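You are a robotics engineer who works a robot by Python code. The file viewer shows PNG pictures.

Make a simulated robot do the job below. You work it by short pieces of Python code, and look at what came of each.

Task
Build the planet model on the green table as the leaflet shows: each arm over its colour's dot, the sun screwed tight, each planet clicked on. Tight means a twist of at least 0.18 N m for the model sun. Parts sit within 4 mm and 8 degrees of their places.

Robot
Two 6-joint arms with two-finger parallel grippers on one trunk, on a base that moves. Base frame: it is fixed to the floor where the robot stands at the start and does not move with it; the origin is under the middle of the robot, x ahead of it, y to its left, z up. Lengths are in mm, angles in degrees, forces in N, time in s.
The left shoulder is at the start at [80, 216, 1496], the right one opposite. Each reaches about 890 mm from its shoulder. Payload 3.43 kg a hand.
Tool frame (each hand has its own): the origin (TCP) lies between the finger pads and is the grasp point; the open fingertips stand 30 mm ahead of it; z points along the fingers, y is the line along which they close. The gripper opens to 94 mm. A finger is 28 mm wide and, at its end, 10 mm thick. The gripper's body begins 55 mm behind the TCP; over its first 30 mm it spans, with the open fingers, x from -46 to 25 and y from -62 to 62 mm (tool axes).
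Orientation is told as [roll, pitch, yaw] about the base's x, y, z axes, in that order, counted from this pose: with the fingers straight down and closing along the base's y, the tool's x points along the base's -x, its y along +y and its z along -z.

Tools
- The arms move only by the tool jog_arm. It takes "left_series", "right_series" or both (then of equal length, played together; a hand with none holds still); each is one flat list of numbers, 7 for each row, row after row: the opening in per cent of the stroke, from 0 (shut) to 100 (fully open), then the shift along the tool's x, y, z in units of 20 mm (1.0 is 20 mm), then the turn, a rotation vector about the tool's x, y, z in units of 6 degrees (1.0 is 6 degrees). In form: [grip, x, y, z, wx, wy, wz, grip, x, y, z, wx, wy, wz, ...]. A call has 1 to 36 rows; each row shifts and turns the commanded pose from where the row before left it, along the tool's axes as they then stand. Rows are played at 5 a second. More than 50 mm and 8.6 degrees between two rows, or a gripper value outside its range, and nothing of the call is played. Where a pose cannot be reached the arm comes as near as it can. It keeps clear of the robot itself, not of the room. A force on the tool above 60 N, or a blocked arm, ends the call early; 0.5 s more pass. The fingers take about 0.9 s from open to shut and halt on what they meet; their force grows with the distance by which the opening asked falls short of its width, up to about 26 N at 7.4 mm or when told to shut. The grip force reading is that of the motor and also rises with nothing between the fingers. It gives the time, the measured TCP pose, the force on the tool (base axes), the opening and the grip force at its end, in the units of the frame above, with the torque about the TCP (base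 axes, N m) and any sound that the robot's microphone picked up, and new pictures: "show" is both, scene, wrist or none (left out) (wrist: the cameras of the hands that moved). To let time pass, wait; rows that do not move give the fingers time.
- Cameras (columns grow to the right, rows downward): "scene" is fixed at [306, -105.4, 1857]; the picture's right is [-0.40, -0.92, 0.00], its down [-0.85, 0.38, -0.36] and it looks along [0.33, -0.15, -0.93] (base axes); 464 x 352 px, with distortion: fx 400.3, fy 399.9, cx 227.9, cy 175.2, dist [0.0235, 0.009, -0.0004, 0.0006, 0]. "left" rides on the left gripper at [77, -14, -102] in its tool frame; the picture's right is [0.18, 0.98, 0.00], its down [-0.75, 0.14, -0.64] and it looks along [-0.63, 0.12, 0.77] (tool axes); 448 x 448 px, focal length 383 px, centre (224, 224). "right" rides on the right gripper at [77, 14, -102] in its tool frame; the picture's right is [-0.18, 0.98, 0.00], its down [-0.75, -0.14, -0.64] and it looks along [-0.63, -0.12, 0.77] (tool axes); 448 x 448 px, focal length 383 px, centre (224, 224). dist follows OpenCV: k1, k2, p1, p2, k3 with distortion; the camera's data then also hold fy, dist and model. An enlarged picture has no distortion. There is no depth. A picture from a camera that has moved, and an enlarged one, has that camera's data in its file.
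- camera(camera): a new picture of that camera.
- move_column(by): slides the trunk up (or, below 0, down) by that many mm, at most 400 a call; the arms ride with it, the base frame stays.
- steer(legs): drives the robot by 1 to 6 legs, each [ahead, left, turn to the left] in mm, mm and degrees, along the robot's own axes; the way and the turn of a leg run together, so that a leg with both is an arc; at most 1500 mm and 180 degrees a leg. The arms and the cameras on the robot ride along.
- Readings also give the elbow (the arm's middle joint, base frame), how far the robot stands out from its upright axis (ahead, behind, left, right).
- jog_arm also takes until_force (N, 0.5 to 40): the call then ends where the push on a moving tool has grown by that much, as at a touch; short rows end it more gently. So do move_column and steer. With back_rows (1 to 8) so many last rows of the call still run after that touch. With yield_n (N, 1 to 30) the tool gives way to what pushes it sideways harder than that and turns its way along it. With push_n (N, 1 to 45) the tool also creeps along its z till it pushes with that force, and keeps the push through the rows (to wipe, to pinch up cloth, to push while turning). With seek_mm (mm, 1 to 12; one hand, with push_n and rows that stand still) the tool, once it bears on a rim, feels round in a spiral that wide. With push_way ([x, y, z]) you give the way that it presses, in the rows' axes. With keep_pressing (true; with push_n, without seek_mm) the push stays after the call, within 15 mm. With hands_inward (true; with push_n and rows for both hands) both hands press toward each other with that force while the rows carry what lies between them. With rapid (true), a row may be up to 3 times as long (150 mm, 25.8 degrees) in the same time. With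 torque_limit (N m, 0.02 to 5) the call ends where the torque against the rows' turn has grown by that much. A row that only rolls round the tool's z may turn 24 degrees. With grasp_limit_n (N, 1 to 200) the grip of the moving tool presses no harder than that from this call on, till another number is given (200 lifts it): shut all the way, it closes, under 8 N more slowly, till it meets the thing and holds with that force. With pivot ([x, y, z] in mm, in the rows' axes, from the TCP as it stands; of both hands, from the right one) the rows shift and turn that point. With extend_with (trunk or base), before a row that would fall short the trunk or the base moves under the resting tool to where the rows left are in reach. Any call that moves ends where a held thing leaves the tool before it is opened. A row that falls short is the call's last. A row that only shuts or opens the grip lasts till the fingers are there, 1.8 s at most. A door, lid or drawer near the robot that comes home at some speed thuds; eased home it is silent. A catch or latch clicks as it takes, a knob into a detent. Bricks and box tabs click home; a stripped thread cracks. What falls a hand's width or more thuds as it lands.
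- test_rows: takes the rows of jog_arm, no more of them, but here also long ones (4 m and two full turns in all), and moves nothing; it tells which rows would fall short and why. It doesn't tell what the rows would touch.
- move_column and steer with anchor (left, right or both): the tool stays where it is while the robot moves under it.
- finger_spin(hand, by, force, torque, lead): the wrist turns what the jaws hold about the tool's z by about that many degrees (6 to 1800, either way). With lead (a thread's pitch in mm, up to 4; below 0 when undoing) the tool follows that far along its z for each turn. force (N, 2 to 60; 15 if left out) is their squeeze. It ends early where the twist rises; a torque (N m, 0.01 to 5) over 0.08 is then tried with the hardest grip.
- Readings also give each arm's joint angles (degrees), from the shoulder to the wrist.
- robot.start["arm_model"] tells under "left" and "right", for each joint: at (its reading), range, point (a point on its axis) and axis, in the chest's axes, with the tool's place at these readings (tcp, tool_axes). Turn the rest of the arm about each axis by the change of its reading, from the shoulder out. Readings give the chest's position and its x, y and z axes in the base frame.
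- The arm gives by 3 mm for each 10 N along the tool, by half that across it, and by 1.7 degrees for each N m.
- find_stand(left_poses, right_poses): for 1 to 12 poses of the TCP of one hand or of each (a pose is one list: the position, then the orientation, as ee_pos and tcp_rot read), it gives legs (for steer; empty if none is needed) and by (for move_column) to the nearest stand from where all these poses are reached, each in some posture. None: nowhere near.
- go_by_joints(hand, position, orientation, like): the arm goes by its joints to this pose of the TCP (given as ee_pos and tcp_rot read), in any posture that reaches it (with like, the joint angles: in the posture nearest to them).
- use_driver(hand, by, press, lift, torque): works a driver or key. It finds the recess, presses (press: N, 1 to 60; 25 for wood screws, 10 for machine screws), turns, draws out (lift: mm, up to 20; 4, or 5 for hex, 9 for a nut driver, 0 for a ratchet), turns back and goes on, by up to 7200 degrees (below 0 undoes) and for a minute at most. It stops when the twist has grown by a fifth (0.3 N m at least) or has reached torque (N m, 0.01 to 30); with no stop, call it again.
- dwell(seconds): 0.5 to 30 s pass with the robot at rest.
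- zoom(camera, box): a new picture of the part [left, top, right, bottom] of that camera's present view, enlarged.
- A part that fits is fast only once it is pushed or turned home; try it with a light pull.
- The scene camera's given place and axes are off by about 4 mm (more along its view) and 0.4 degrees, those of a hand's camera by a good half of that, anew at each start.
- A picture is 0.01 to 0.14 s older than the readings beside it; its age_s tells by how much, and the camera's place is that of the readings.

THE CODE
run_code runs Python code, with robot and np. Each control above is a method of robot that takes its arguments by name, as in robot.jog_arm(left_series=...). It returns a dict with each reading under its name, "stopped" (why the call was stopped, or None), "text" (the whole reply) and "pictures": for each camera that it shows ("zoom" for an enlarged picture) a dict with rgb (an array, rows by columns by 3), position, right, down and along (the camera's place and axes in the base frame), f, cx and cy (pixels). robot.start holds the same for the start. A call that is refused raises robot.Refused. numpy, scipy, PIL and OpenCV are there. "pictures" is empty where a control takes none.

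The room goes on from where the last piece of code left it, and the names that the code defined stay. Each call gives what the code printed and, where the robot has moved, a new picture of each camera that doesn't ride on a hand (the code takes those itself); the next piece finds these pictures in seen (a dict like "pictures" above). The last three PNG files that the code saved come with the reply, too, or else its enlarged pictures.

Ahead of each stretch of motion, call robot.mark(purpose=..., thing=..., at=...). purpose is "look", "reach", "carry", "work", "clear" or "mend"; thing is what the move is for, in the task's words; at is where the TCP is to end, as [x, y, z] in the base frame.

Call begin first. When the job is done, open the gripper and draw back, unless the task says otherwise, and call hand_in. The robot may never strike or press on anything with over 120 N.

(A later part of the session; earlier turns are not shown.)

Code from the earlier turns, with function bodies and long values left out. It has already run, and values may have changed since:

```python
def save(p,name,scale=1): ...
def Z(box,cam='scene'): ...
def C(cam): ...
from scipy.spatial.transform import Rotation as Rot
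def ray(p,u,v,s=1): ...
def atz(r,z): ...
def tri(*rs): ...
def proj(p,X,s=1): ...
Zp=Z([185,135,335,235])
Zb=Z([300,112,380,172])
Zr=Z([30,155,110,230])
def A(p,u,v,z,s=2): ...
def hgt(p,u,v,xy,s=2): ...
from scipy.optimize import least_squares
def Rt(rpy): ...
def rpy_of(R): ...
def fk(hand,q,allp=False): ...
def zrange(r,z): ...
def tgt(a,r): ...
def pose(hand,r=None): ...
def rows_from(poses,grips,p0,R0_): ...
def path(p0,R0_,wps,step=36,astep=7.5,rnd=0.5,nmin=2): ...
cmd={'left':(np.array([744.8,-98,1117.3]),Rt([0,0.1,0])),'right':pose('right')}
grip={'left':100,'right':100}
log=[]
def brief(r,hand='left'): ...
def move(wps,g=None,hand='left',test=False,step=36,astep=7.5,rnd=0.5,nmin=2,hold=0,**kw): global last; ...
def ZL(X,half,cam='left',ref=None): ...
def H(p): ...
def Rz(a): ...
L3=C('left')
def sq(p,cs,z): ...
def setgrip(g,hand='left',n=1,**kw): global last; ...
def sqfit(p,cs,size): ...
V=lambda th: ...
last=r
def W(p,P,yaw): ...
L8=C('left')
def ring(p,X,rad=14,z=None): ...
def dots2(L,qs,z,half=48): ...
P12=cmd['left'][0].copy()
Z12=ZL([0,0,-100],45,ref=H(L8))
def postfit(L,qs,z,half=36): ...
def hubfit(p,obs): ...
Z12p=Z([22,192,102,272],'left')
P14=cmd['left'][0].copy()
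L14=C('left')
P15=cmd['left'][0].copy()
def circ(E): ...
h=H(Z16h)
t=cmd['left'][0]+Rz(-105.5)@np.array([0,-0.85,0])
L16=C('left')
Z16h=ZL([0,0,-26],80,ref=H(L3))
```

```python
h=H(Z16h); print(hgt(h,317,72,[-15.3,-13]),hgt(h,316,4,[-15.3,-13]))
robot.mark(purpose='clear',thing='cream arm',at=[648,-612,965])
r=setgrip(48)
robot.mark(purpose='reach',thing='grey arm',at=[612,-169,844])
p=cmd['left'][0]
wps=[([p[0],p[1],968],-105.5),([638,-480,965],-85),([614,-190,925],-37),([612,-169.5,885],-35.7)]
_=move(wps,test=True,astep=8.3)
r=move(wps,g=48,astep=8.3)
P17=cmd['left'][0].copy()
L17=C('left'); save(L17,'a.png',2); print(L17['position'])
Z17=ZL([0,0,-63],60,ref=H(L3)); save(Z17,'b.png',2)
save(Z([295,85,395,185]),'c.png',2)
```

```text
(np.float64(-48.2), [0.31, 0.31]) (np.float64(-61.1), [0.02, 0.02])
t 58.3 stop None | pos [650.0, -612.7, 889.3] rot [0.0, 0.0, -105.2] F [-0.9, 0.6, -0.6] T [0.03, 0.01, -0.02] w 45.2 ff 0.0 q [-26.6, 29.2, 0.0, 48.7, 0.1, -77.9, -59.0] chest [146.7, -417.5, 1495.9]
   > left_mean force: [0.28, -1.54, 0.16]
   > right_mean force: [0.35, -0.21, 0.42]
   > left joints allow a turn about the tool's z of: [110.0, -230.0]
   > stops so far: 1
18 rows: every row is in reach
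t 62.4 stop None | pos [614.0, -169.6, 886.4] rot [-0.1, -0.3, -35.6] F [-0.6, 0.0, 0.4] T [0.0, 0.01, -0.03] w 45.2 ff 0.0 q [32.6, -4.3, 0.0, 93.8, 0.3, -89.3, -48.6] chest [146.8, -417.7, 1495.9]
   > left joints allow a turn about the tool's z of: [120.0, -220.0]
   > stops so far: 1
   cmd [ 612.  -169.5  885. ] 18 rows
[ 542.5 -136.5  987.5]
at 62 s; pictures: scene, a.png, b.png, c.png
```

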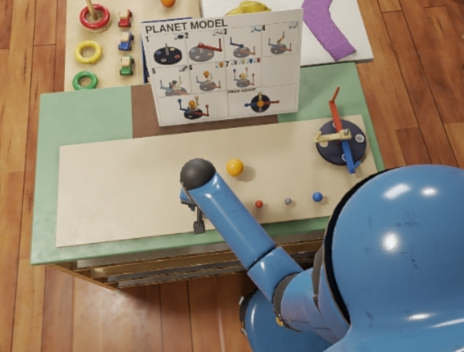

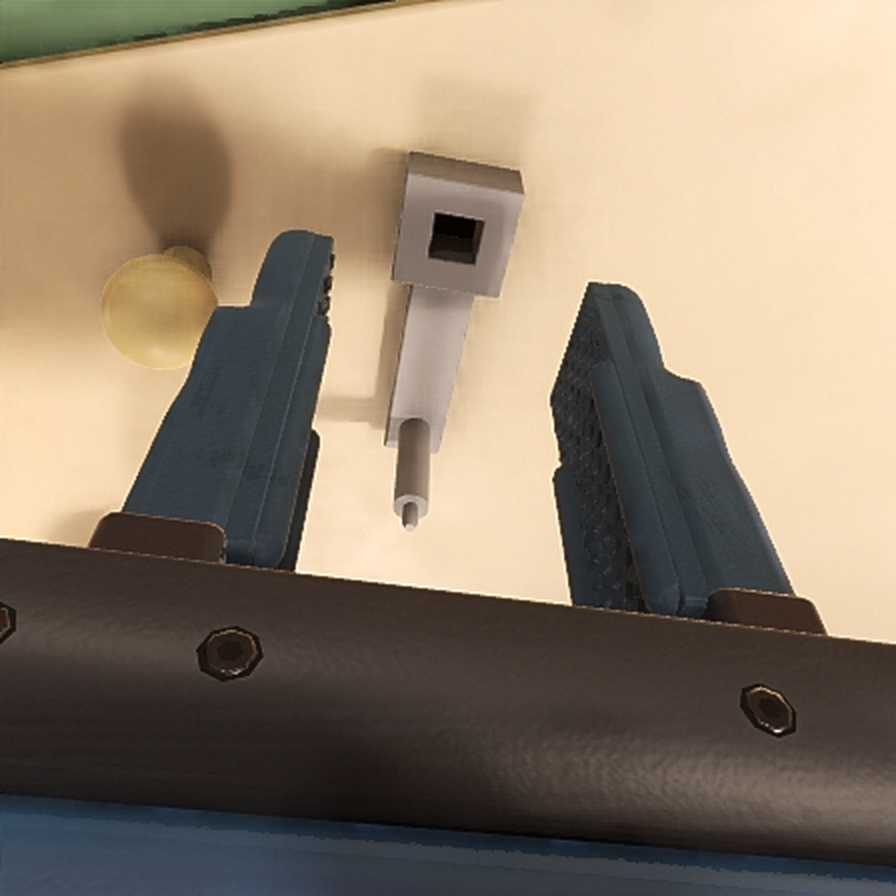

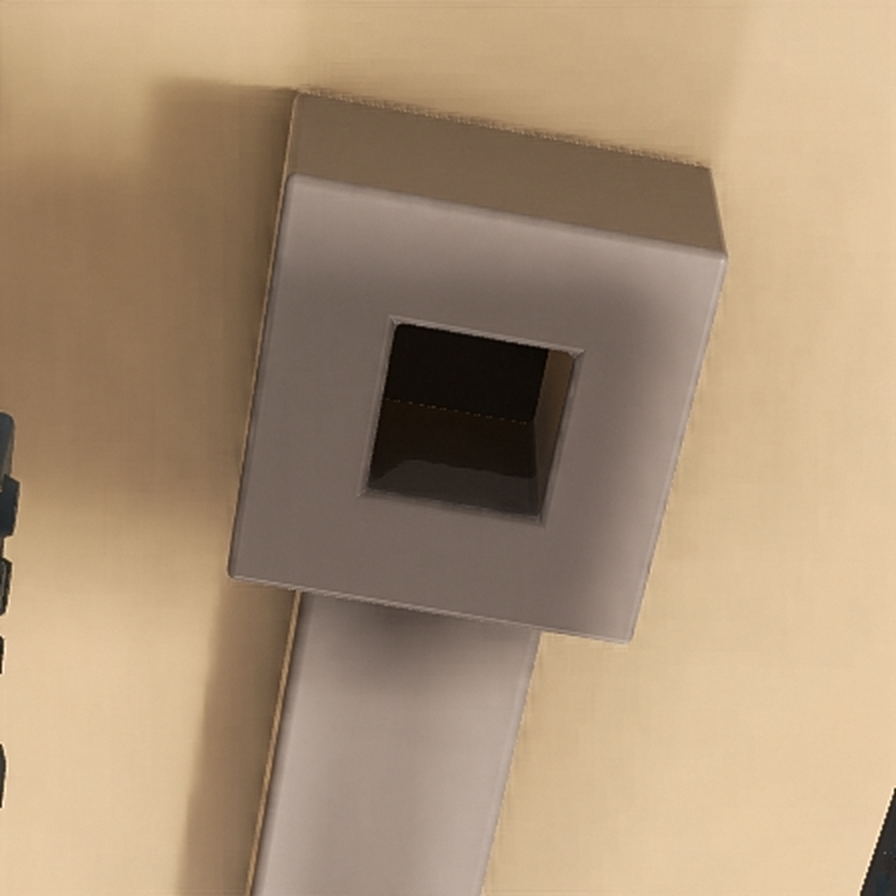

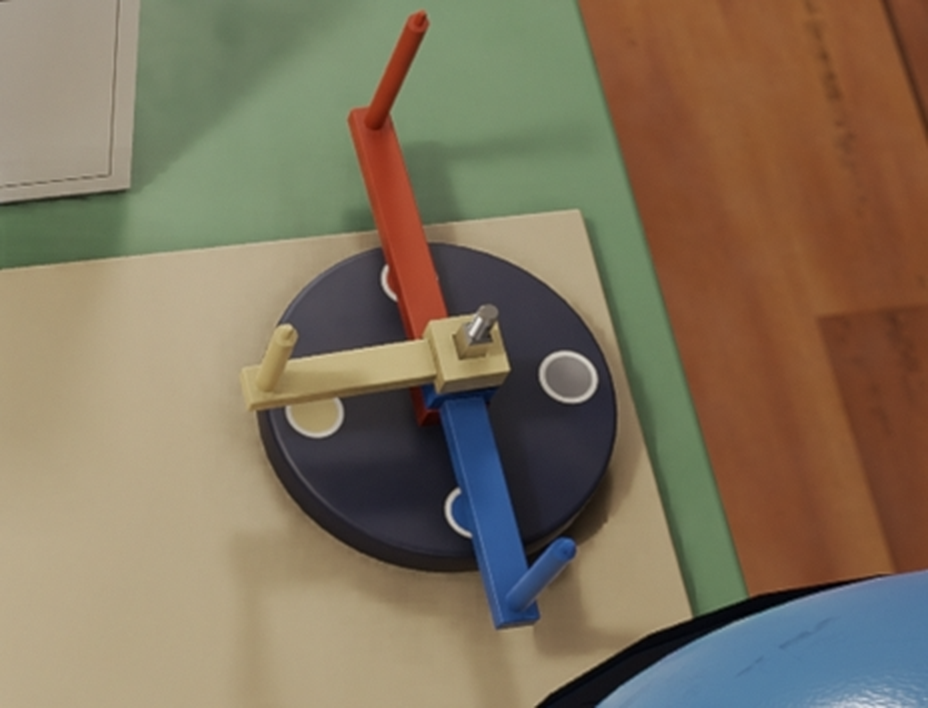

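```python
Z17u=Z([170,200,245,275],'left'); save(Z17u,'a.png',2)
Z17p=Z([40,110,120,190],'left')
f=sqfit(Z17,[(286,171),(730,256),(632,643),(226,577)],26); print(f,P17+Rz(-35.7)@f[0])
assert np.linalg.norm(f[0][:2])<6 and abs(f[0][2]+62)<3
t=P17+Rz(-35.7)@(f[0]-[0.2,0,-20.6]); yaw=-35.7+f[1]
robot.mark(purpose='reach',thing='grey arm',at=t.round(1).tolist())
r=move([(t,yaw)],g=42,step=20)
r=setgrip(0)
assert 24<r['left_gripper_width']<27
robot.mark(purpose='carry',thing='grey arm',at=[648.3,-611,905])
p=cmd['left'][0]
r=move([([p[0]+1,p[1]-12,940],yaw-3),([636,-480,982],-90),([648.3,-610.8,974],-105.6)],g=0,astep=8.3)
P18=cmd['left'][0].copy()
L18=C('left'); print(L18['position'])
Z18=ZL([0,0,-90],45,ref=H(L8)); save(Z18,'b.png',2)
Z18h=ZL([0,0,-22],72,ref=H(L3)); save(Z18h,'c.png',2)
```

```text
(array([ -2.06,   0.86, -63.05]), np.float64(0.16), array([25.99, 26.18, 25.68, 26.15])) [ 610.83 -167.6   821.95]
t 63.5 stop None | pos [612.7, -168.6, 843.6] rot [-0.1, -0.2, -35.6] F [0.8, -0.3, 0.1] T [-0.02, -0.01, -0.01] w 39.0 ff 0.1 q [32.7, -3.3, 0.0, 85.0, 0.2, -81.6, -48.8] chest [146.7, -417.8, 1495.9]
   > left joints allow a turn about the tool's z of: [120.0, -220.0]
   > stops so far: 1
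   cmd [ 610.67 -167.48  842.55] 4 rows
t 64.3 stop None | pos [612.9, -168.6, 843.6] rot [-0.1, -0.3, -35.6] F [0.5, 0.0, -0.8] T [0.01, 0.01, -0.02] w 25.4 ff 25.7 q [32.7, -3.3, 0.0, 85.0, 0.2, -81.6, -48.8] chest [146.7, -417.8, 1495.9]
   > left_mean force: [0.04, -0.14, -0.02]
   > right_mean force: [0.0, 0.11, -0.18]
   > left joints allow a turn about the tool's z of: [120.0, -220.0]
   > stops so far: 1
t 68.1 stop None | pos [650.1, -612.0, 976.4] rot [-0.3, 0.1, -105.6] F [-0.3, 0.1, -0.3] T [0.01, -0.01, 0.02] w 25.4 ff 27.0 q [-26.6, 26.3, 0.0, 69.4, 0.0, -95.9, -59.5] chest [146.9, -417.9, 1495.9]
   > left joints allow a turn about the tool's z of: [110.0, -230.0]
   > stops so far: 1
   cmd [ 648.3 -610.8  974. ] 17 rows
[ 656.5 -533.7 1078.4]
at 68 s; pictures: scene, a.png, b.png, c.png
```

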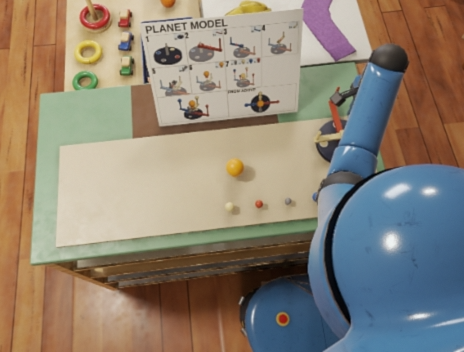

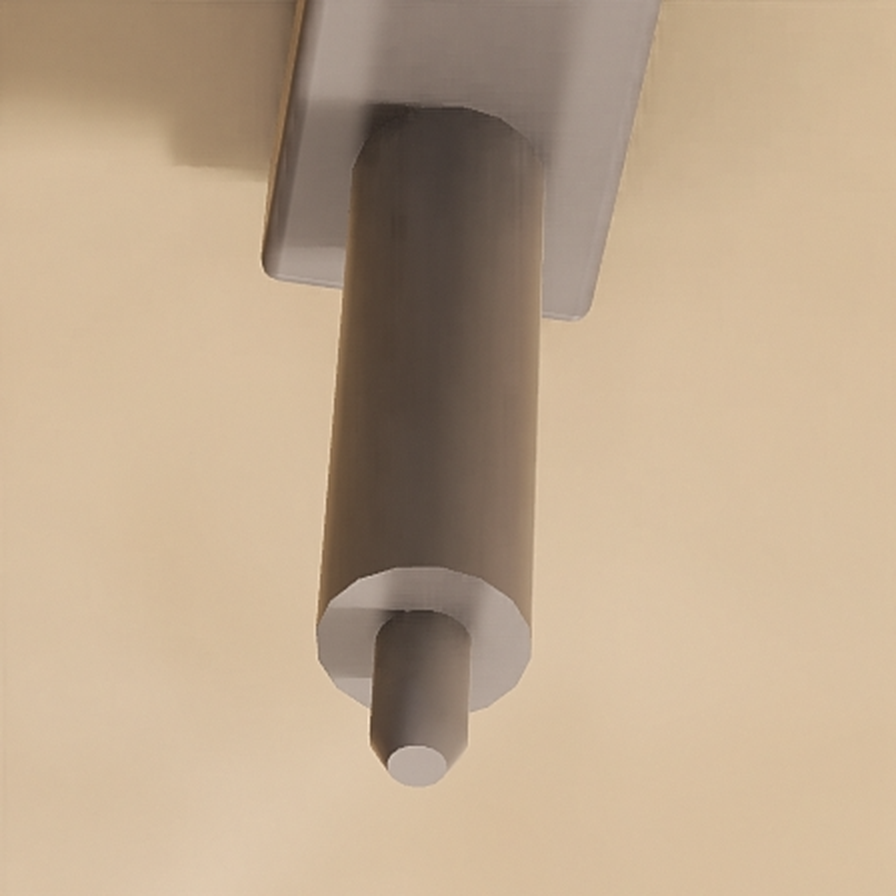

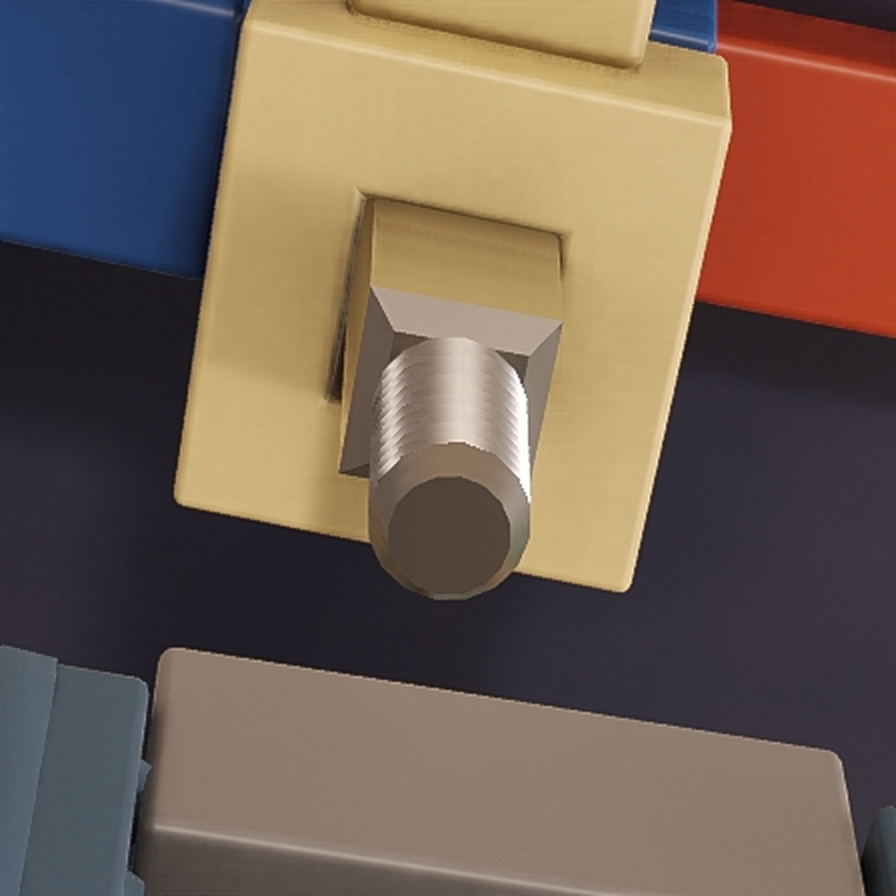

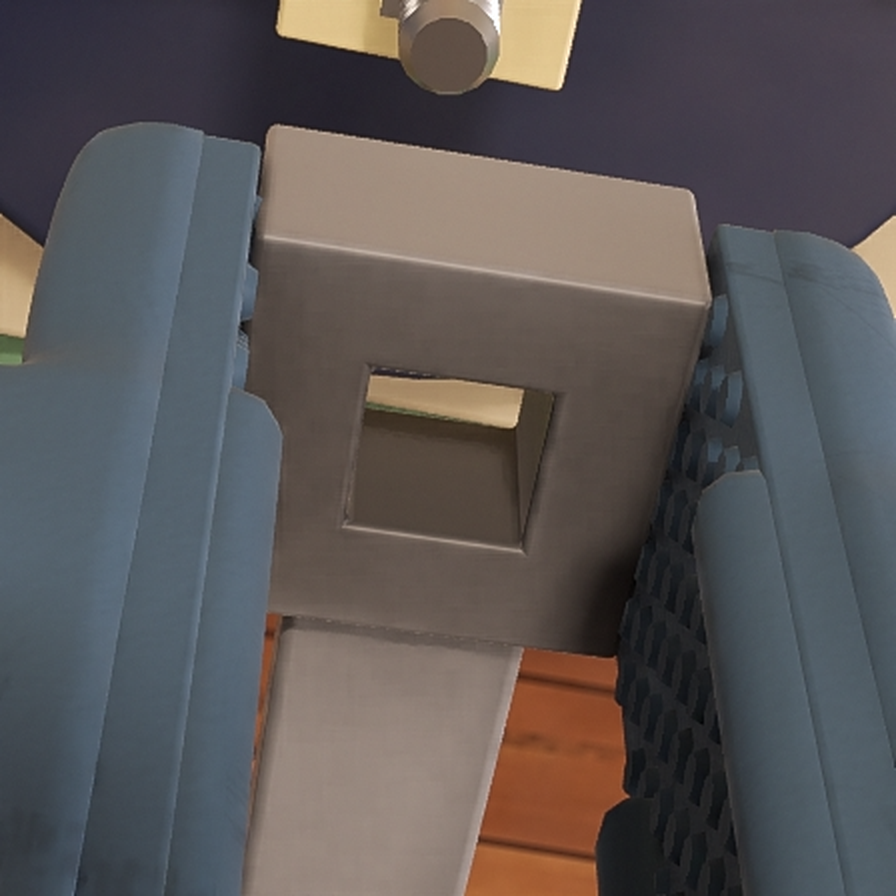

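```python
hf=hubfit(Z18h,{(-1,-1,1):(259,232),(-1,1,1):(712,304),(1,1,1):(616,659),(-1,-1,0):(269,123),(-1,1,0):(694,188)}); print(hf)
print('hole',sq(Z18h,[(366,363),(565,393),(526,553),(341,528)],hf[0][2]))
cf=sqfit(Z18,[(241,21),(734,119),(630,594),(172,502)],26); print('cream',cf)
h=H(Z18)
for zb in (-145.5,-147,-148.5):
    g_=[A(h,*q,zb+53.8) for q in [(371,286),(563,322),(338,472)]]; print(zb,'top',(g_[1]+g_[2])/2,np.linalg.norm(g_[0]-g_[1]),np.linalg.norm(g_[0]-g_[2]),'stud',A(h,449,535,zb+71.3),np.degrees(np.arctan2(*(g_[1]-g_[0])[1::-1]))-90)
h=H(Z17u); hub=np.array([-2.06,0.86,-63.05])
ft=A(h,449,175,-66.05); print('foot',ft-hub,np.linalg.norm(A(h,353,170,-66)-A(h,545,185,-66)))
print(hgt(h,424,642,ft),hgt(h,417,766,ft)); z=hgt(h,424,642,ft)[0]
print(np.linalg.norm(A(h,316,637,z)-A(h,532,648,z)),np.linalg.norm(A(h,374,640,z)-A(h,470,645,z)))
for hand,c_,r_ in log: print(np.array(r_['left_ee_pos'])-c_[0],r_['left_tcp_rot'],rpy_of(c_[1]))
```

```text
(array([  0.3 ,  -0.15, -20.83,   0.62]), np.float64(7.3))
hole (array([  0.35,   0.06, -20.83]), array([11.6 , 11.76, 11.49, 11.47]), np.float64(1.15))
cream (array([  -1.66,   -0.44, -103.38]), np.float64(-0.13), array([25.82, 25.84, 26.3 , 26.04]))
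-145.5 top [ -1.94  -0.26 -91.7 ] 9.846819628925095 9.78994446385596 stud [ -2.11  -0.34 -74.2 ] 0.0043882892377098415
-147 top [ -1.37  -0.15 -93.2 ] 9.923747907276068 9.866428404979839 stud [ -1.48  -0.21 -75.7 ] 0.0043882892377098415
-148.5 top [ -0.8   -0.04 -94.7 ] 10.000676185627047 9.94291234610372 stud [ -0.85  -0.09 -77.2 ] 0.004388289237638787
foot [58.37 -0.03 -3.  ] 8.927248815631257
(np.float64(-35.1), [0.01, 0.01]) (np.float64(-28.0), [0.02, 0.02])
8.90165374200534 3.956467362531963
[-4.5  2.2  0.3] [-0.1, 0.0, -17.3] [  0.    0.  -17.4]
[0.91 0.06 1.8 ] [0.0, 0.0, -17.3] [  0.     0.   -17.45]
[0.77 0.86 1.  ] [0.0, 0.0, -17.3] [  0.    0.  -17.5]
[ 0.6 -1.1 -0.1] [0.3, -0.1, 8.6] [0.  0.  8.6]
[ 0.6  0.5 -0.9] [0.0, -0.1, -15.4] [  0.    0.  -15.4]
[ 2.48  0.37 -0.4 ] [0.0, 0.0, -15.6] [  0.     0.   -15.55]
[0.4 0.9 0.6] [-0.1, 0.0, -110.6] [   0.     0.  -110.7]
[ 1.19  0.36 -0.07] [-0.1, 0.0, -110.6] [   0.      0.   -110.52]
[ 1.5 -0.3 -0.4] [0.2, 0.1, 164.6] [  0.    0.  164.5]
[ 2.1  -0.93  0.4 ] [0.3, 0.0, 164.6] [  0.    0.  164.5]
[0.2 0.8 0.4] [-0.1, -0.1, -16.1] [  0.     0.   -16.25]
[ 0.88  0.31 -0.8 ] [-0.1, -0.1, -16.1] [  0.     0.   -16.44]
[ 0.6 -0.6 -0.7] [-0.1, 0.1, -105.2] [   0.     0.  -105.5]
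[ 1.38 -0.36 25.3 ] [-0.2, 0.1, -105.2] [   0.     0.  -105.5]
[ 2.5  -0.69  0.4 ] [0.1, 0.0, -105.2] [   0.     0.  -105.5]
[ 2.  -0.1  1.4] [-0.1, -0.3, -35.6] [  0.    0.  -35.7]
[ 2.03 -1.12  1.05] [-0.1, -0.2, -35.6] [  0.     0.   -35.54]
[ 1.8 -1.2  2.4] [-0.3, 0.1, -105.6] [   0.     0.  -105.6]
at 68 s; pictures: none, as the robot has not moved
```

```python
t=P18+Rz(-105.5)@np.array([-1.6,-0.55,0])
r=move([([t[0],t[1],948],-106.7),([t[0],t[1],903.5],-106.7)],g=0,step=10,until_force=8)
if r['stopped']: cmd['left']=(np.array([t[0],t[1],r['left_ee_pos'][2]-1]),cmd['left'][1])
L19=C('left'); save(L19,'a.png',2); print(L19['position'])
Z19h=ZL([0,0,-26],80,ref=H(L3)); save(Z19h,'b.png',2)
```

```text
t 71.6 stop stopped in row 9 (left hand): the force on the tool changed by as much as was asked; the commanded pose now lies on the row's line, as far along as the tool got | pos [649.2, -610.2, 916.9] rot [0.5, -0.4, -106.5] F [-0.6, -2.5, -0.7] T [-0.1, -0.01, 0.0] w 25.4 ff 26.3 q [-26.5, 27.1, 0.0, 56.9, 0.1, -83.5, -60.5] chest [146.6, -418.1, 1495.9]
   > left joints allow a turn about the tool's z of: [110.0, -230.0]
   > stops so far: 1
   > stopped in row 9 (left hand): the force on the tool changed by as much as was asked; the commanded pose now lies on the row's line, as far along as the tool got
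   cmd [ 648.2  -609.11  903.5 ] 9 rows
[ 658.  -532.1 1016. ]
at 72 s; pictures: scene, a.png, b.png
```

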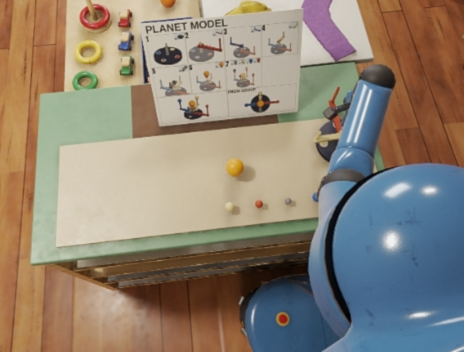

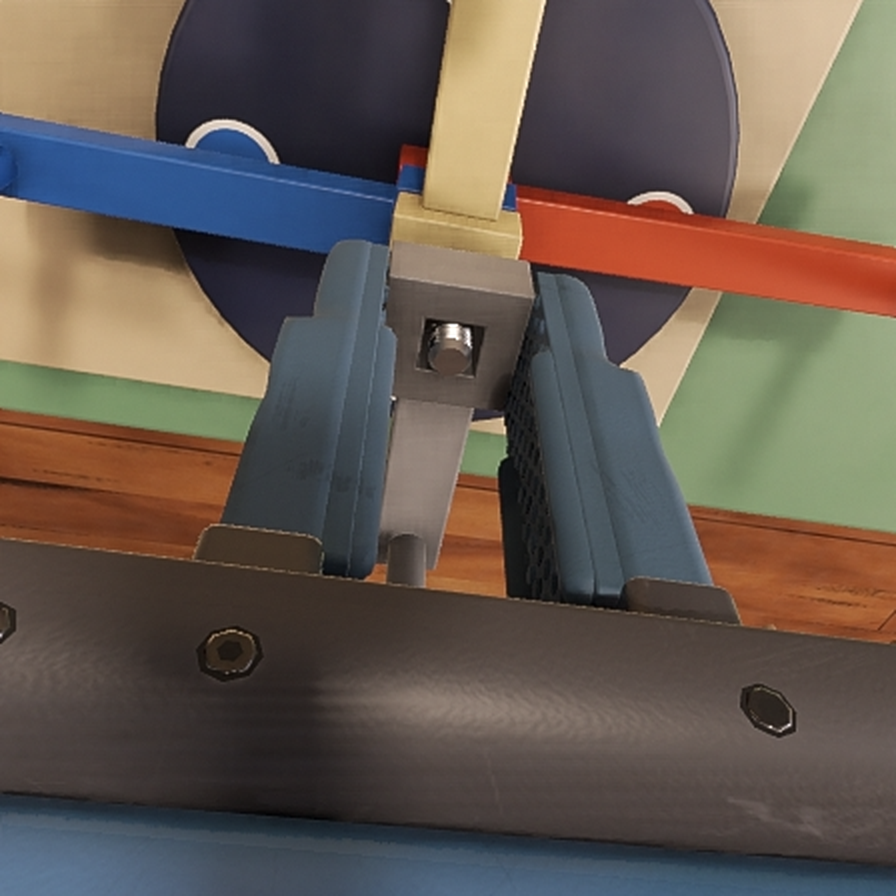

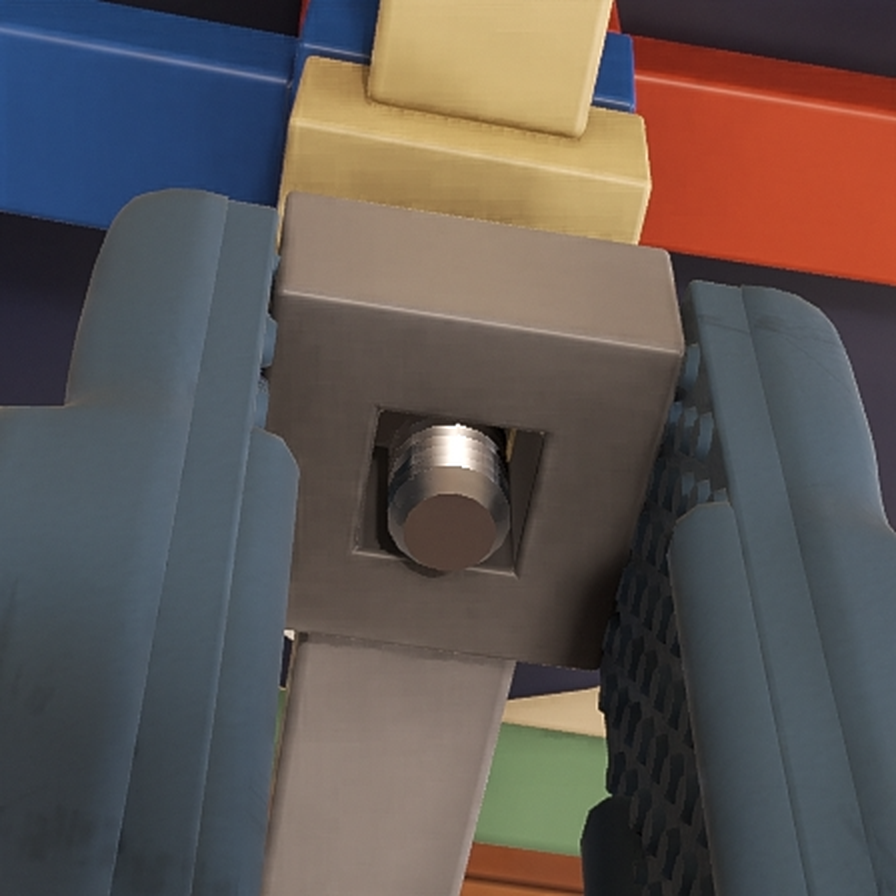

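```python
h=H(Z19h)
print('hole',sq(Z19h,[(376,406),(551,431),(518,576),(351,553)],-20.83))
for z in (-14.5,-15.7,-17): print(z,A(h,450,531,z),np.linalg.norm(A(h,404,529,z)-A(h,496,534,z)))
for z in (-43.8,-45,-46.3):
    a,b=A(h,289,123,z),A(h,653,185,z); print(z,(a+b)/2+[13,0,0],np.linalg.norm(a-b),np.degrees(np.arctan2(*(b-a)[1::-1]))-90)
```

```text
hole (array([  0.34,   0.03, -20.83]), array([11.51, 11.47, 11.54, 11.51]), np.float64(1.2))
-14.5 [ -0.86  -0.14 -14.5 ] 5.873645590025223
-15.7 [ -0.08   0.01 -15.7 ] 5.935042582255458
-17 [  0.76   0.17 -17.  ] 6.001555990504868
-43.8 [ -0.23  -0.78 -43.8 ] 26.10782181533513 0.4987842501780051
-45 [  0.28  -0.66 -45.  ] 26.32523601504646 0.4987842501779909
-46.3 [  0.84  -0.54 -46.3 ] 26.560768064733722 0.4987842501780193
at 72 s; pictures: none, as the robot has not moved
```

```python
t=cmd['left'][0]+Rz(-105.5)@np.array([0.5,0,0])
r=move([([t[0],t[1],t[2]-0.4],-106.9),([t[0],t[1],t[2]-11.5],-106.9)],g=0,step=3,rnd=0,until_force=8)
if r['stopped']: cmd['left']=(np.array([t[0],t[1],r['left_ee_pos'][2]-1]),cmd['left'][1])
L19=C('left'); save(L19,'a.png',2); print(L19['position'])
Z19h=ZL([0,0,-26],80,ref=H(L3)); save(Z19h,'b.png',2)
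```

```text
t 73.2 stop None | pos [649.6, -611.2, 904.4] rot [0.5, -0.4, -106.5] F [-0.3, -3.9, 1.9] T [-0.1, 0.05, 0.0] w 25.4 ff 26.1 q [-26.5, 27.7, 0.0, 54.0, 0.1, -81.1, -60.5] chest [147.9, -419.3, 1494.9]
   > left joints allow a turn about the tool's z of: [110.0, -230.0]
   > stops so far: 1
   cmd [ 648.06 -609.59  904.4 ] 6 rows
[ 657.7 -532.4 1004.9]
at 73 s; pictures: scene, a.png, b.png
```

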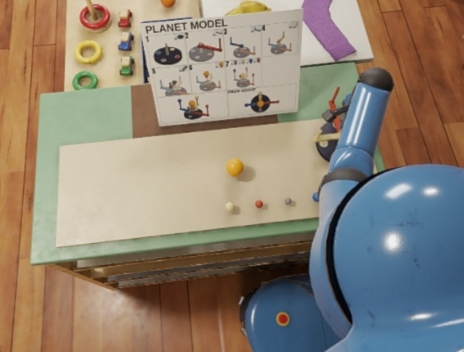

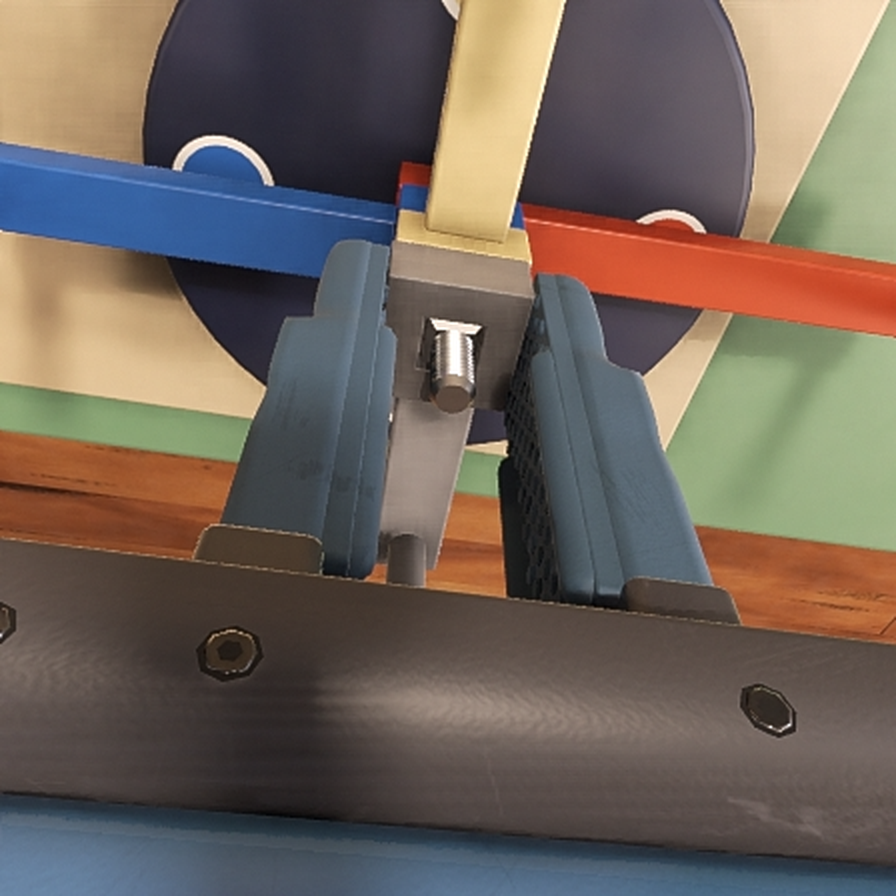

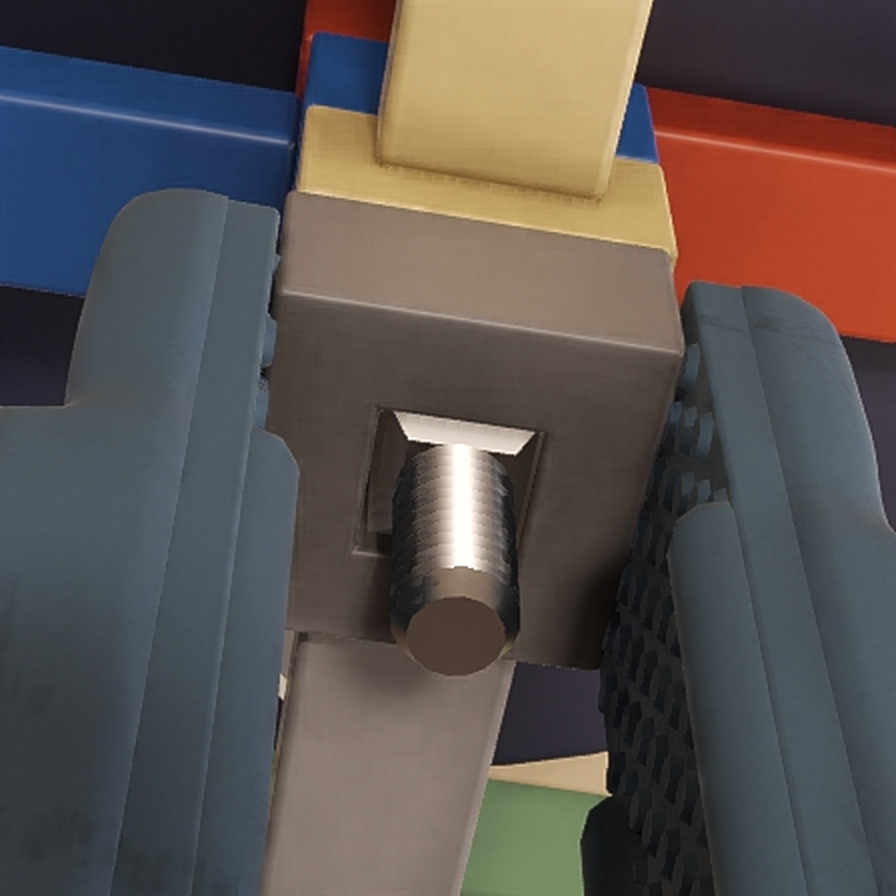

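```python
POST=np.array([648.3,-611.2,828.5])
def dirv(a): return np.array([np.cos(np.radians(a)),np.sin(np.radians(a)),0])
known=[(Zr,(405,573),[757.8,181.3,822]),(Zp,(105,160),[776.7,-229.1,823]),(Zp,(484,156),[707.6,-389.8,823]),(Zp,(121,524),[611.8,-168.3,823]),
(Zb,(432,152),POST+53.2*dirv(-15.5)),(Zb,(538,531),POST+53.2*dirv(164.5)),(Zb,(275,366),POST+53.2*dirv(74.5)),(Zb,(692,310),POST+53.2*dirv(-105.5)),(Zb,(561,205),POST+[0,0,71.3])]
def SC(p,x=None):
    x=scx if x is None else x
    q=dict(p); R=Rot.from_rotvec(x[3:],degrees=True).as_matrix(); q['position']=p['position']+x[:3]
    for k in ('right','down','along'): q[k]=R@p[k]
    return q
s=least_squares(lambda x:np.r_[np.concatenate([(A(SC(p,x),*q,X[2])-X)[:2] for p,q,X in known]),x[:3]/5,x[3:]/.4],np.zeros(6)); scx=s.x; print(scx,s.fun[:18])
def cone(p,qs,s=2):
    D=np.array([ray(p,*q,s)[1] for q in qs]); v=np.linalg.lstsq(D,np.ones(len(D)),rcond=None)[0]; n=np.linalg.norm(v)
    return (np.array(p['position'],float),v/n),np.sqrt(1-1/n**2)
rs,sa=cone(W(L14,P14,-16.25),[(895,68),(862,102),(838,145),(828,195),(836,245),(862,285),(895,308)])
X,e=tri(rs,ray(SC(Zp),310,245,2)); print('sun',X,e,2*sa*np.linalg.norm(X-rs[0])); SUN=X
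rs,sa=cone(W(Z12p,P12,-195.5),[(214,455),(417,266),(620,455),(420,640),(275,320),(280,590),(560,588)])
X,e=tri(rs,ray(SC(Zp),819,428,2)); print('blue',X,e,2*sa*np.linalg.norm(X-rs[0]))
PL={'blue':X,'cream':A(SC(Zp),277,490,833),'red':A(SC(Zp),458,471,831),'grey':A(SC(Zp),638,452,829)}; print(PL)
```

```text
[-0.62  0.83  8.78  0.03 -0.33 -0.11] [ 0.02 -0.24 -0.35  0.16 -0.58 -0.01  0.43 -0.08 -0.25 -0.15  0.65 -0.23
  0.3  -0.57  0.31  0.13 -0.49  0.96]
sun [ 688.27 -292.45  853.29] [0.63, 0.63] 50.662654961389315
blue [ 525.56 -463.81  833.17] [0.32, 0.32] 27.86307459725988
{'blue': array([ 525.56, -463.81,  833.17]), 'cream': array([ 595.92, -235.59,  833.  ]), 'red': array([ 572.32, -311.51,  831.  ]), 'grey': array([ 548.68, -387.74,  829.  ])}
at 73 s; pictures: none, as the robot has not moved
```

```python
robot.mark(purpose='clear',thing='grey arm',at=[648,-610,965])
r=setgrip(48)
robot.mark(purpose='reach',thing='sun',at=[688,-292.5,868])
p=cmd['left'][0]
wps=[([p[0],p[1],970],-106),([662,-490,968],-72),([687,-304,940],-30),([688,-292.5,918],-28)]
r=move(wps,g=lambda i,n:48 if i<3 else 74,astep=8.3)
P20=cmd['left'][0].copy()
L20=C('left'); save(L20,'a.png',2); print(L20['position'])
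Z20=ZL([0,0,-75],85,ref=H(L3)); save(Z20,'b.png',2)
Zm0=Z([295,85,395,185]); save(Zm0,'c.png',2)
```

```text
t 74.1 stop None | pos [649.4, -608.3, 903.0] rot [0.2, -0.1, -106.9] F [0.3, 0.3, -0.9] T [0.0, 0.0, 0.0] w 45.5 ff 0.0 q [-26.4, 27.7, 0.0, 53.7, 0.0, -81.2, -60.9] chest [146.6, -418.9, 1495.6]
   > left_mean force: [-0.07, -1.52, 1.22]
   > right_mean force: [0.25, 0.04, -0.18]
   > left joints allow a turn about the tool's z of: [110.0, -230.0]
   > stops so far: 1
t 77.2 stop None | pos [688.6, -294.1, 914.6] rot [0.0, -0.2, -27.8] F [0.2, 0.2, -0.1] T [-0.01, 0.01, -0.01] w 69.5 ff 0.0 q [12.1, 6.6, 0.0, 86.5, 0.1, -92.9, -20.3] chest [146.6, -419.3, 1495.6]
   > left joints allow a turn about the tool's z of: [150.0, -190.0]
   > stops so far: 1
   cmd [ 688.  -292.5  918. ] 14 rows
[ 615.9 -272.7 1017.4]
at 77 s; pictures: scene, a.png, b.png, c.png
```

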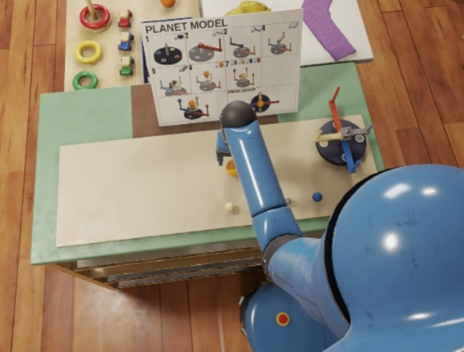

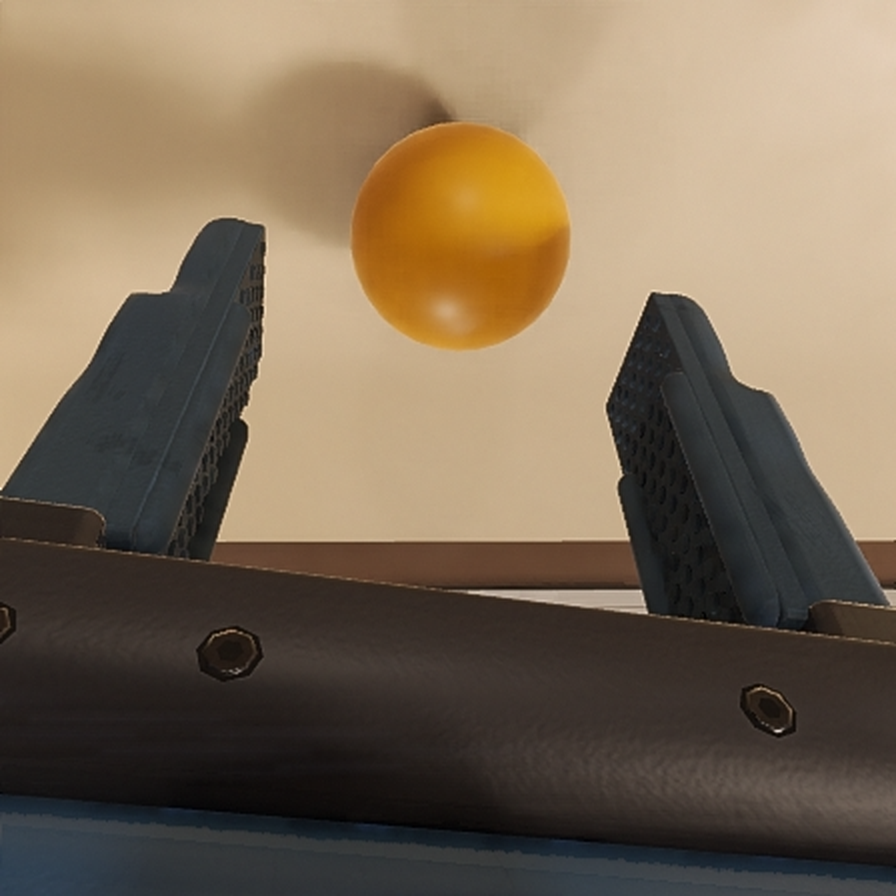

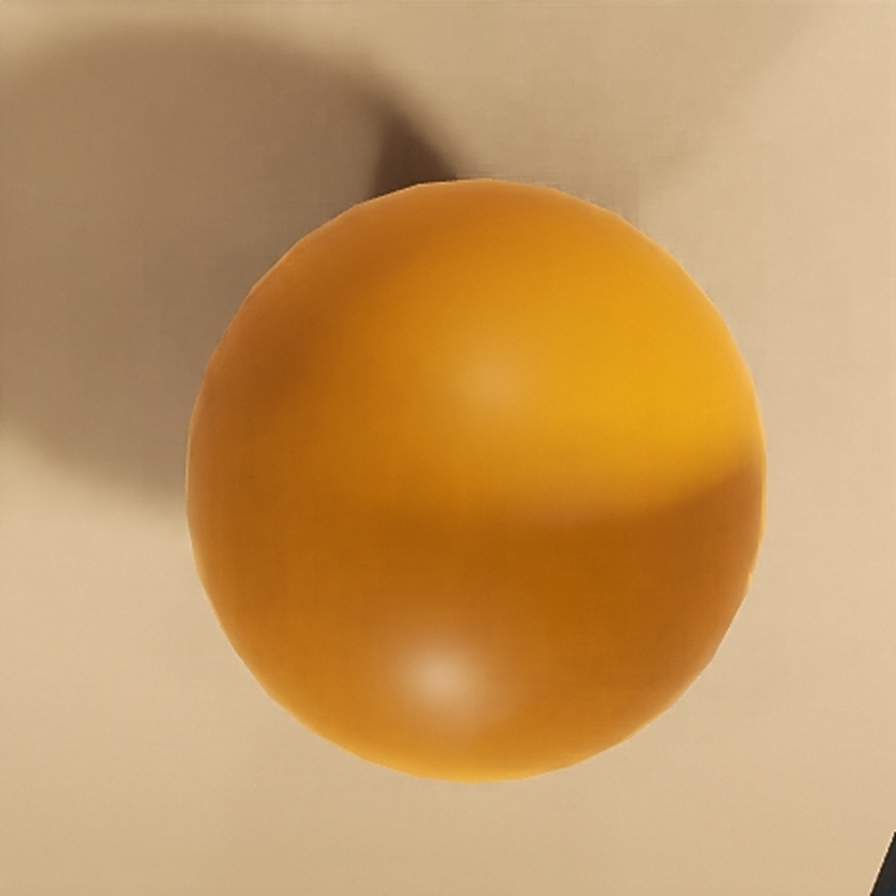

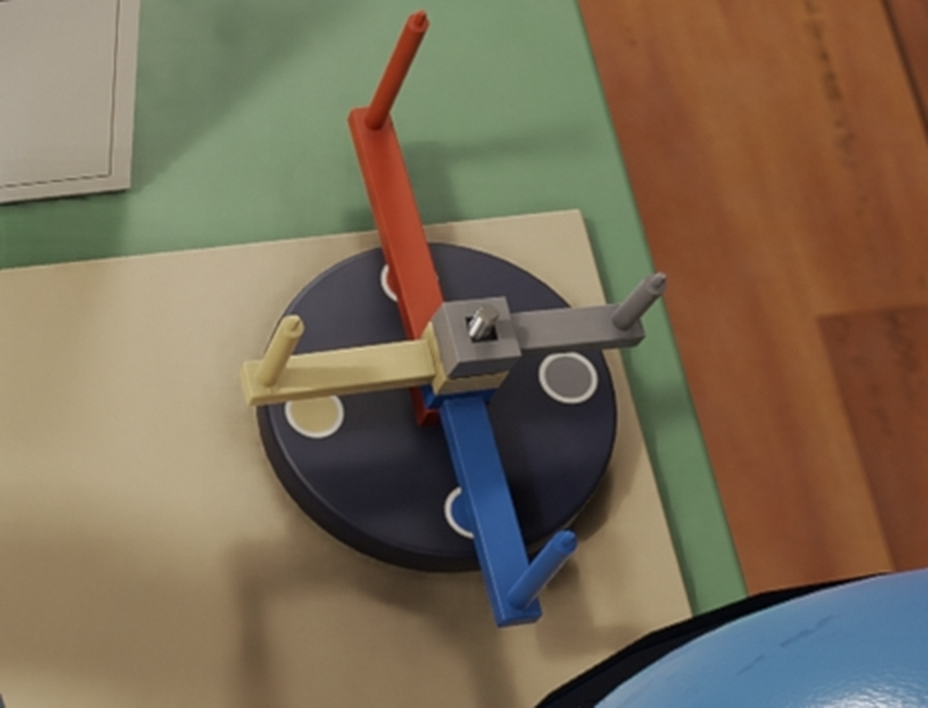

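```python
from scipy.ndimage import map_coordinates, gaussian_filter
def ball(p,qs,w=7,s=2,angs=None):
    """refine a ball's outline from rough points; p carries the frame"""
    (o,v),sa=cone(p,qs,s); im=gaussian_filter(np.asarray(p['rgb']).astype(float),(0.7,0.7,0))
    e1=np.cross(p['down'],v); e1/=np.linalg.norm(e1); e2=np.cross(v,e1); a0=np.arcsin(sa); D=[]
    for t in np.radians(np.arange(0,360,4) if angs is None else angs):
        aa=a0+np.linspace(-w,w,57)/s/p['f']; d=np.outer(np.cos(aa),v)+np.outer(np.sin(aa),np.cos(t)*e1+np.sin(t)*e2)
        uv=proj(p,o+d*100); val=np.stack([map_coordinates(im[...,k],[uv[:,1]-.5,uv[:,0]-.5],order=1,mode='nearest') for k in range(3)],1)
        g=np.linalg.norm(val[8:]-val[:-8],axis=1); i=np.argmax(g)
        if g[i]>4: D.append(d[i+4])
    D=np.array(D)
    f=lambda x:(np.arccos(D@((v+x[0]*e1+x[1]*e2)/np.linalg.norm(v+x[0]*e1+x[1]*e2)))-x[2])*p['f']
    so=least_squares(f,[0,0,a0],loss='cauchy',f_scale=.4); x=so.x; vv=v+x[0]*e1+x[1]*e2
    return (o,vv/np.linalg.norm(vv)),np.sin(x[2])
rs,sa=ball(H(Z20),[(186,480),(480,178),(767,480),(475,783),(295,243),(712,660)])
for d in (49,50,50.5,51,52): print(d,rs[0]+rs[1]*d/2/sa)
```

```text
49 [ -2.39   1.91 -61.76]
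50 [ -0.9    2.24 -65.06]
50.5 [ -0.16   2.41 -66.72]
51 [  0.59   2.58 -68.37]
52 [  2.08   2.92 -71.68]
at 77 s; pictures: none, as the robot has not moved
```

```python
t=P20+Rz(-28)@np.array([-0.9,2.3,-51.5])
robot.mark(purpose='reach',thing='sun',at=t.round(1).tolist())
r=move([(t,-26)],g=68,step=22)
def seeds(p,X,rad):
    o=p['position']; v=np.array(X)-o; d=np.linalg.norm(v); v/=d; a=np.arcsin(rad/d)
    e1=np.cross(p['down'],v); e1/=np.linalg.norm(e1); e2=np.cross(v,e1)
    return [tuple(proj(p,o+100*(np.cos(a)*v+np.sin(a)*(np.cos(t)*e1+np.sin(t)*e2)),2)) for t in np.radians(np.arange(0,360,60))]
Z21=ZL([0,0,-20],100,ref=H(L3)); save(Z21,'a.png',2)
rs,sa=ball(H(Z21),seeds(H(Z21),[0,0,-13.5],25),w=30); X=rs[0]+rs[1]*25/sa
rs,sa=ball(H(Z21),seeds(H(Z21),X,25)); X=rs[0]+rs[1]*25/sa; print(X)
```

```text
t 78.6 stop None | pos [690.9, -290.5, 863.6] rot [-0.1, 0.2, -26.1] F [-0.6, 0.2, 0.3] T [0.05, -0.03, 0.0] w 63.4 ff 0.0 q [12.6, 8.0, 0.0, 75.6, 0.0, -83.6, -19.1] chest [146.5, -419.3, 1495.6]
   > left joints allow a turn about the tool's z of: [150.0, -190.0]
   > stops so far: 1
   cmd [ 688.29 -290.05  866.5 ] 5 rows
[  0.63  -1.07 -13.95]
at 79 s; pictures: scene, a.png
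```

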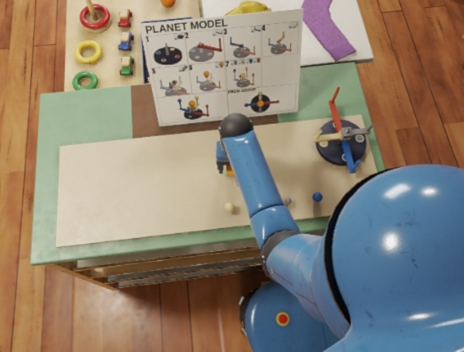

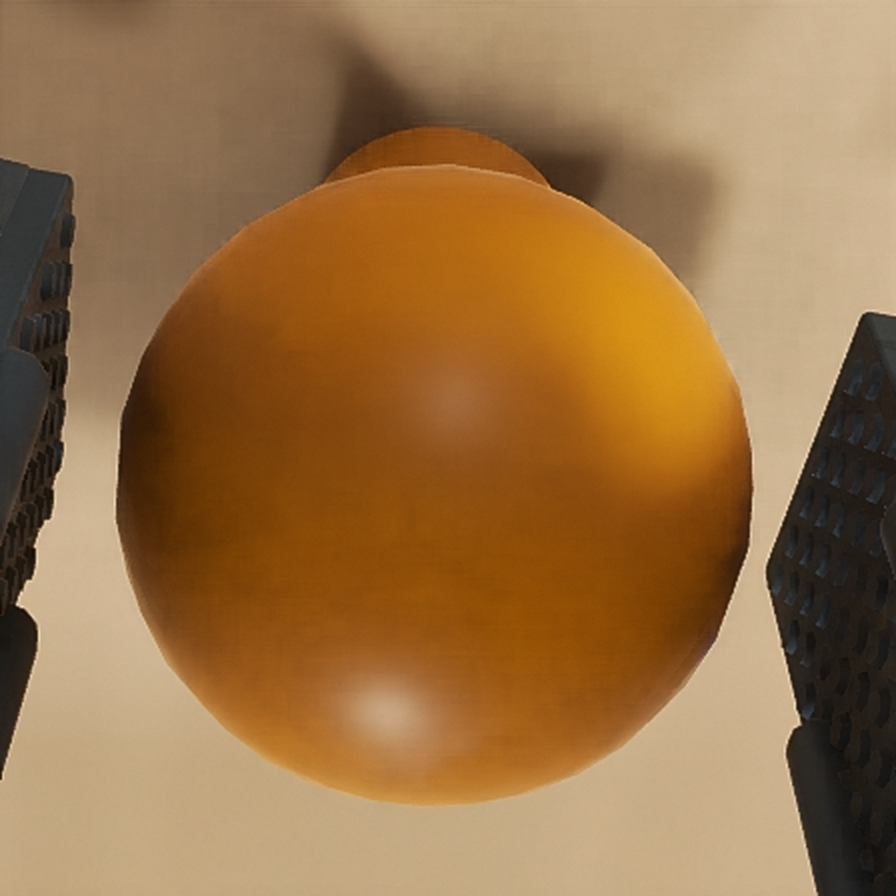

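```python
def play(ps,gs,hand='left',**kw):
    global last
    ps=[(np.array(p,float),Rt([0,0,y]) if np.isscalar(y) else y) for p,y in ps]
    rows=rows_from(ps,gs,*cmd[hand]); r=robot.jog_arm(**{hand+'_series':rows},**kw); last=r; grip[hand]=gs[-1]
    cmd[hand]=ps[-1]; brief(r,hand); return r
t=cmd['left'][0]+Rz(-26)@np.array([0.8,-1.1,0])
r=play([(t,-26),(t,-26)],[60,0])
Z22=ZL([0,0,-20],100,ref=H(L3))
def ballpos(p,X,d,w0=25,angs=None):
    for w in (w0,7):
        rs,sa=ball(p,seeds(p,X,d/2),w=w,angs=angs); X=rs[0]+rs[1]*d/2/sa
    return X
ang=np.r_[35:146:3,215:326:3]
print('held',ballpos(H(Z22),[0,0,-14],50,angs=ang))
assert 46<r['left_gripper_width']<52
robot.mark(purpose='carry',thing='sun',at=[648.3,-611.2,955])
p=cmd['left'][0]
r=move([([p[0],p[1]-8,950],-18),([668,-460,1012],20),([648.3,-611,1004],55)],g=0,astep=8.3)
P23=cmd['left'][0].copy()
L23=C('left'); save(L23,'a.png',2); print(L23['position'])
Z23=ZL([0,0,-20],100,ref=H(L3)); save(Z23,'b.png',2)
print('held',ballpos(H(Z23),[0,0,-14],50,angs=ang))
Z23s=ZL([0,0,-110],50,ref=H(L3)); save(Z23s,'c.png',2)
```

```text
t 79.7 stop None | pos [689.1, -291.2, 865.6] rot [0.0, 0.2, -26.1] F [-0.9, 1.4, 0.9] T [-0.01, 0.01, 0.0] w 47.6 ff 26.0 q [12.4, 8.0, 0.0, 75.6, -0.1, -83.7, -18.9] chest [146.4, -419.2, 1495.6]
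   > left joints allow a turn about the tool's z of: [150.0, -190.0]
   > stops so far: 1
held [  0.26  -0.02 -14.29]
t 82.9 stop None | pos [647.3, -609.7, 1003.2] rot [0.0, -0.1, 55.1] F [0.0, 0.6, -0.7] T [0.01, -0.04, 0.01] w 47.3 ff 25.4 q [-26.7, 25.8, 0.0, 74.6, -0.1, -100.4, 101.4] chest [146.7, -419.3, 1495.6]
   > left joints allow a turn about the tool's z of: [270.0, -70.0]
   > stops so far: 1
   cmd [ 648.3 -611.  1004. ] 14 rows
[ 616.1 -683.6 1103.8]
held [  0.31  -0.04 -14.25]
at 83 s; pictures: scene, a.png, b.png, c.png
```

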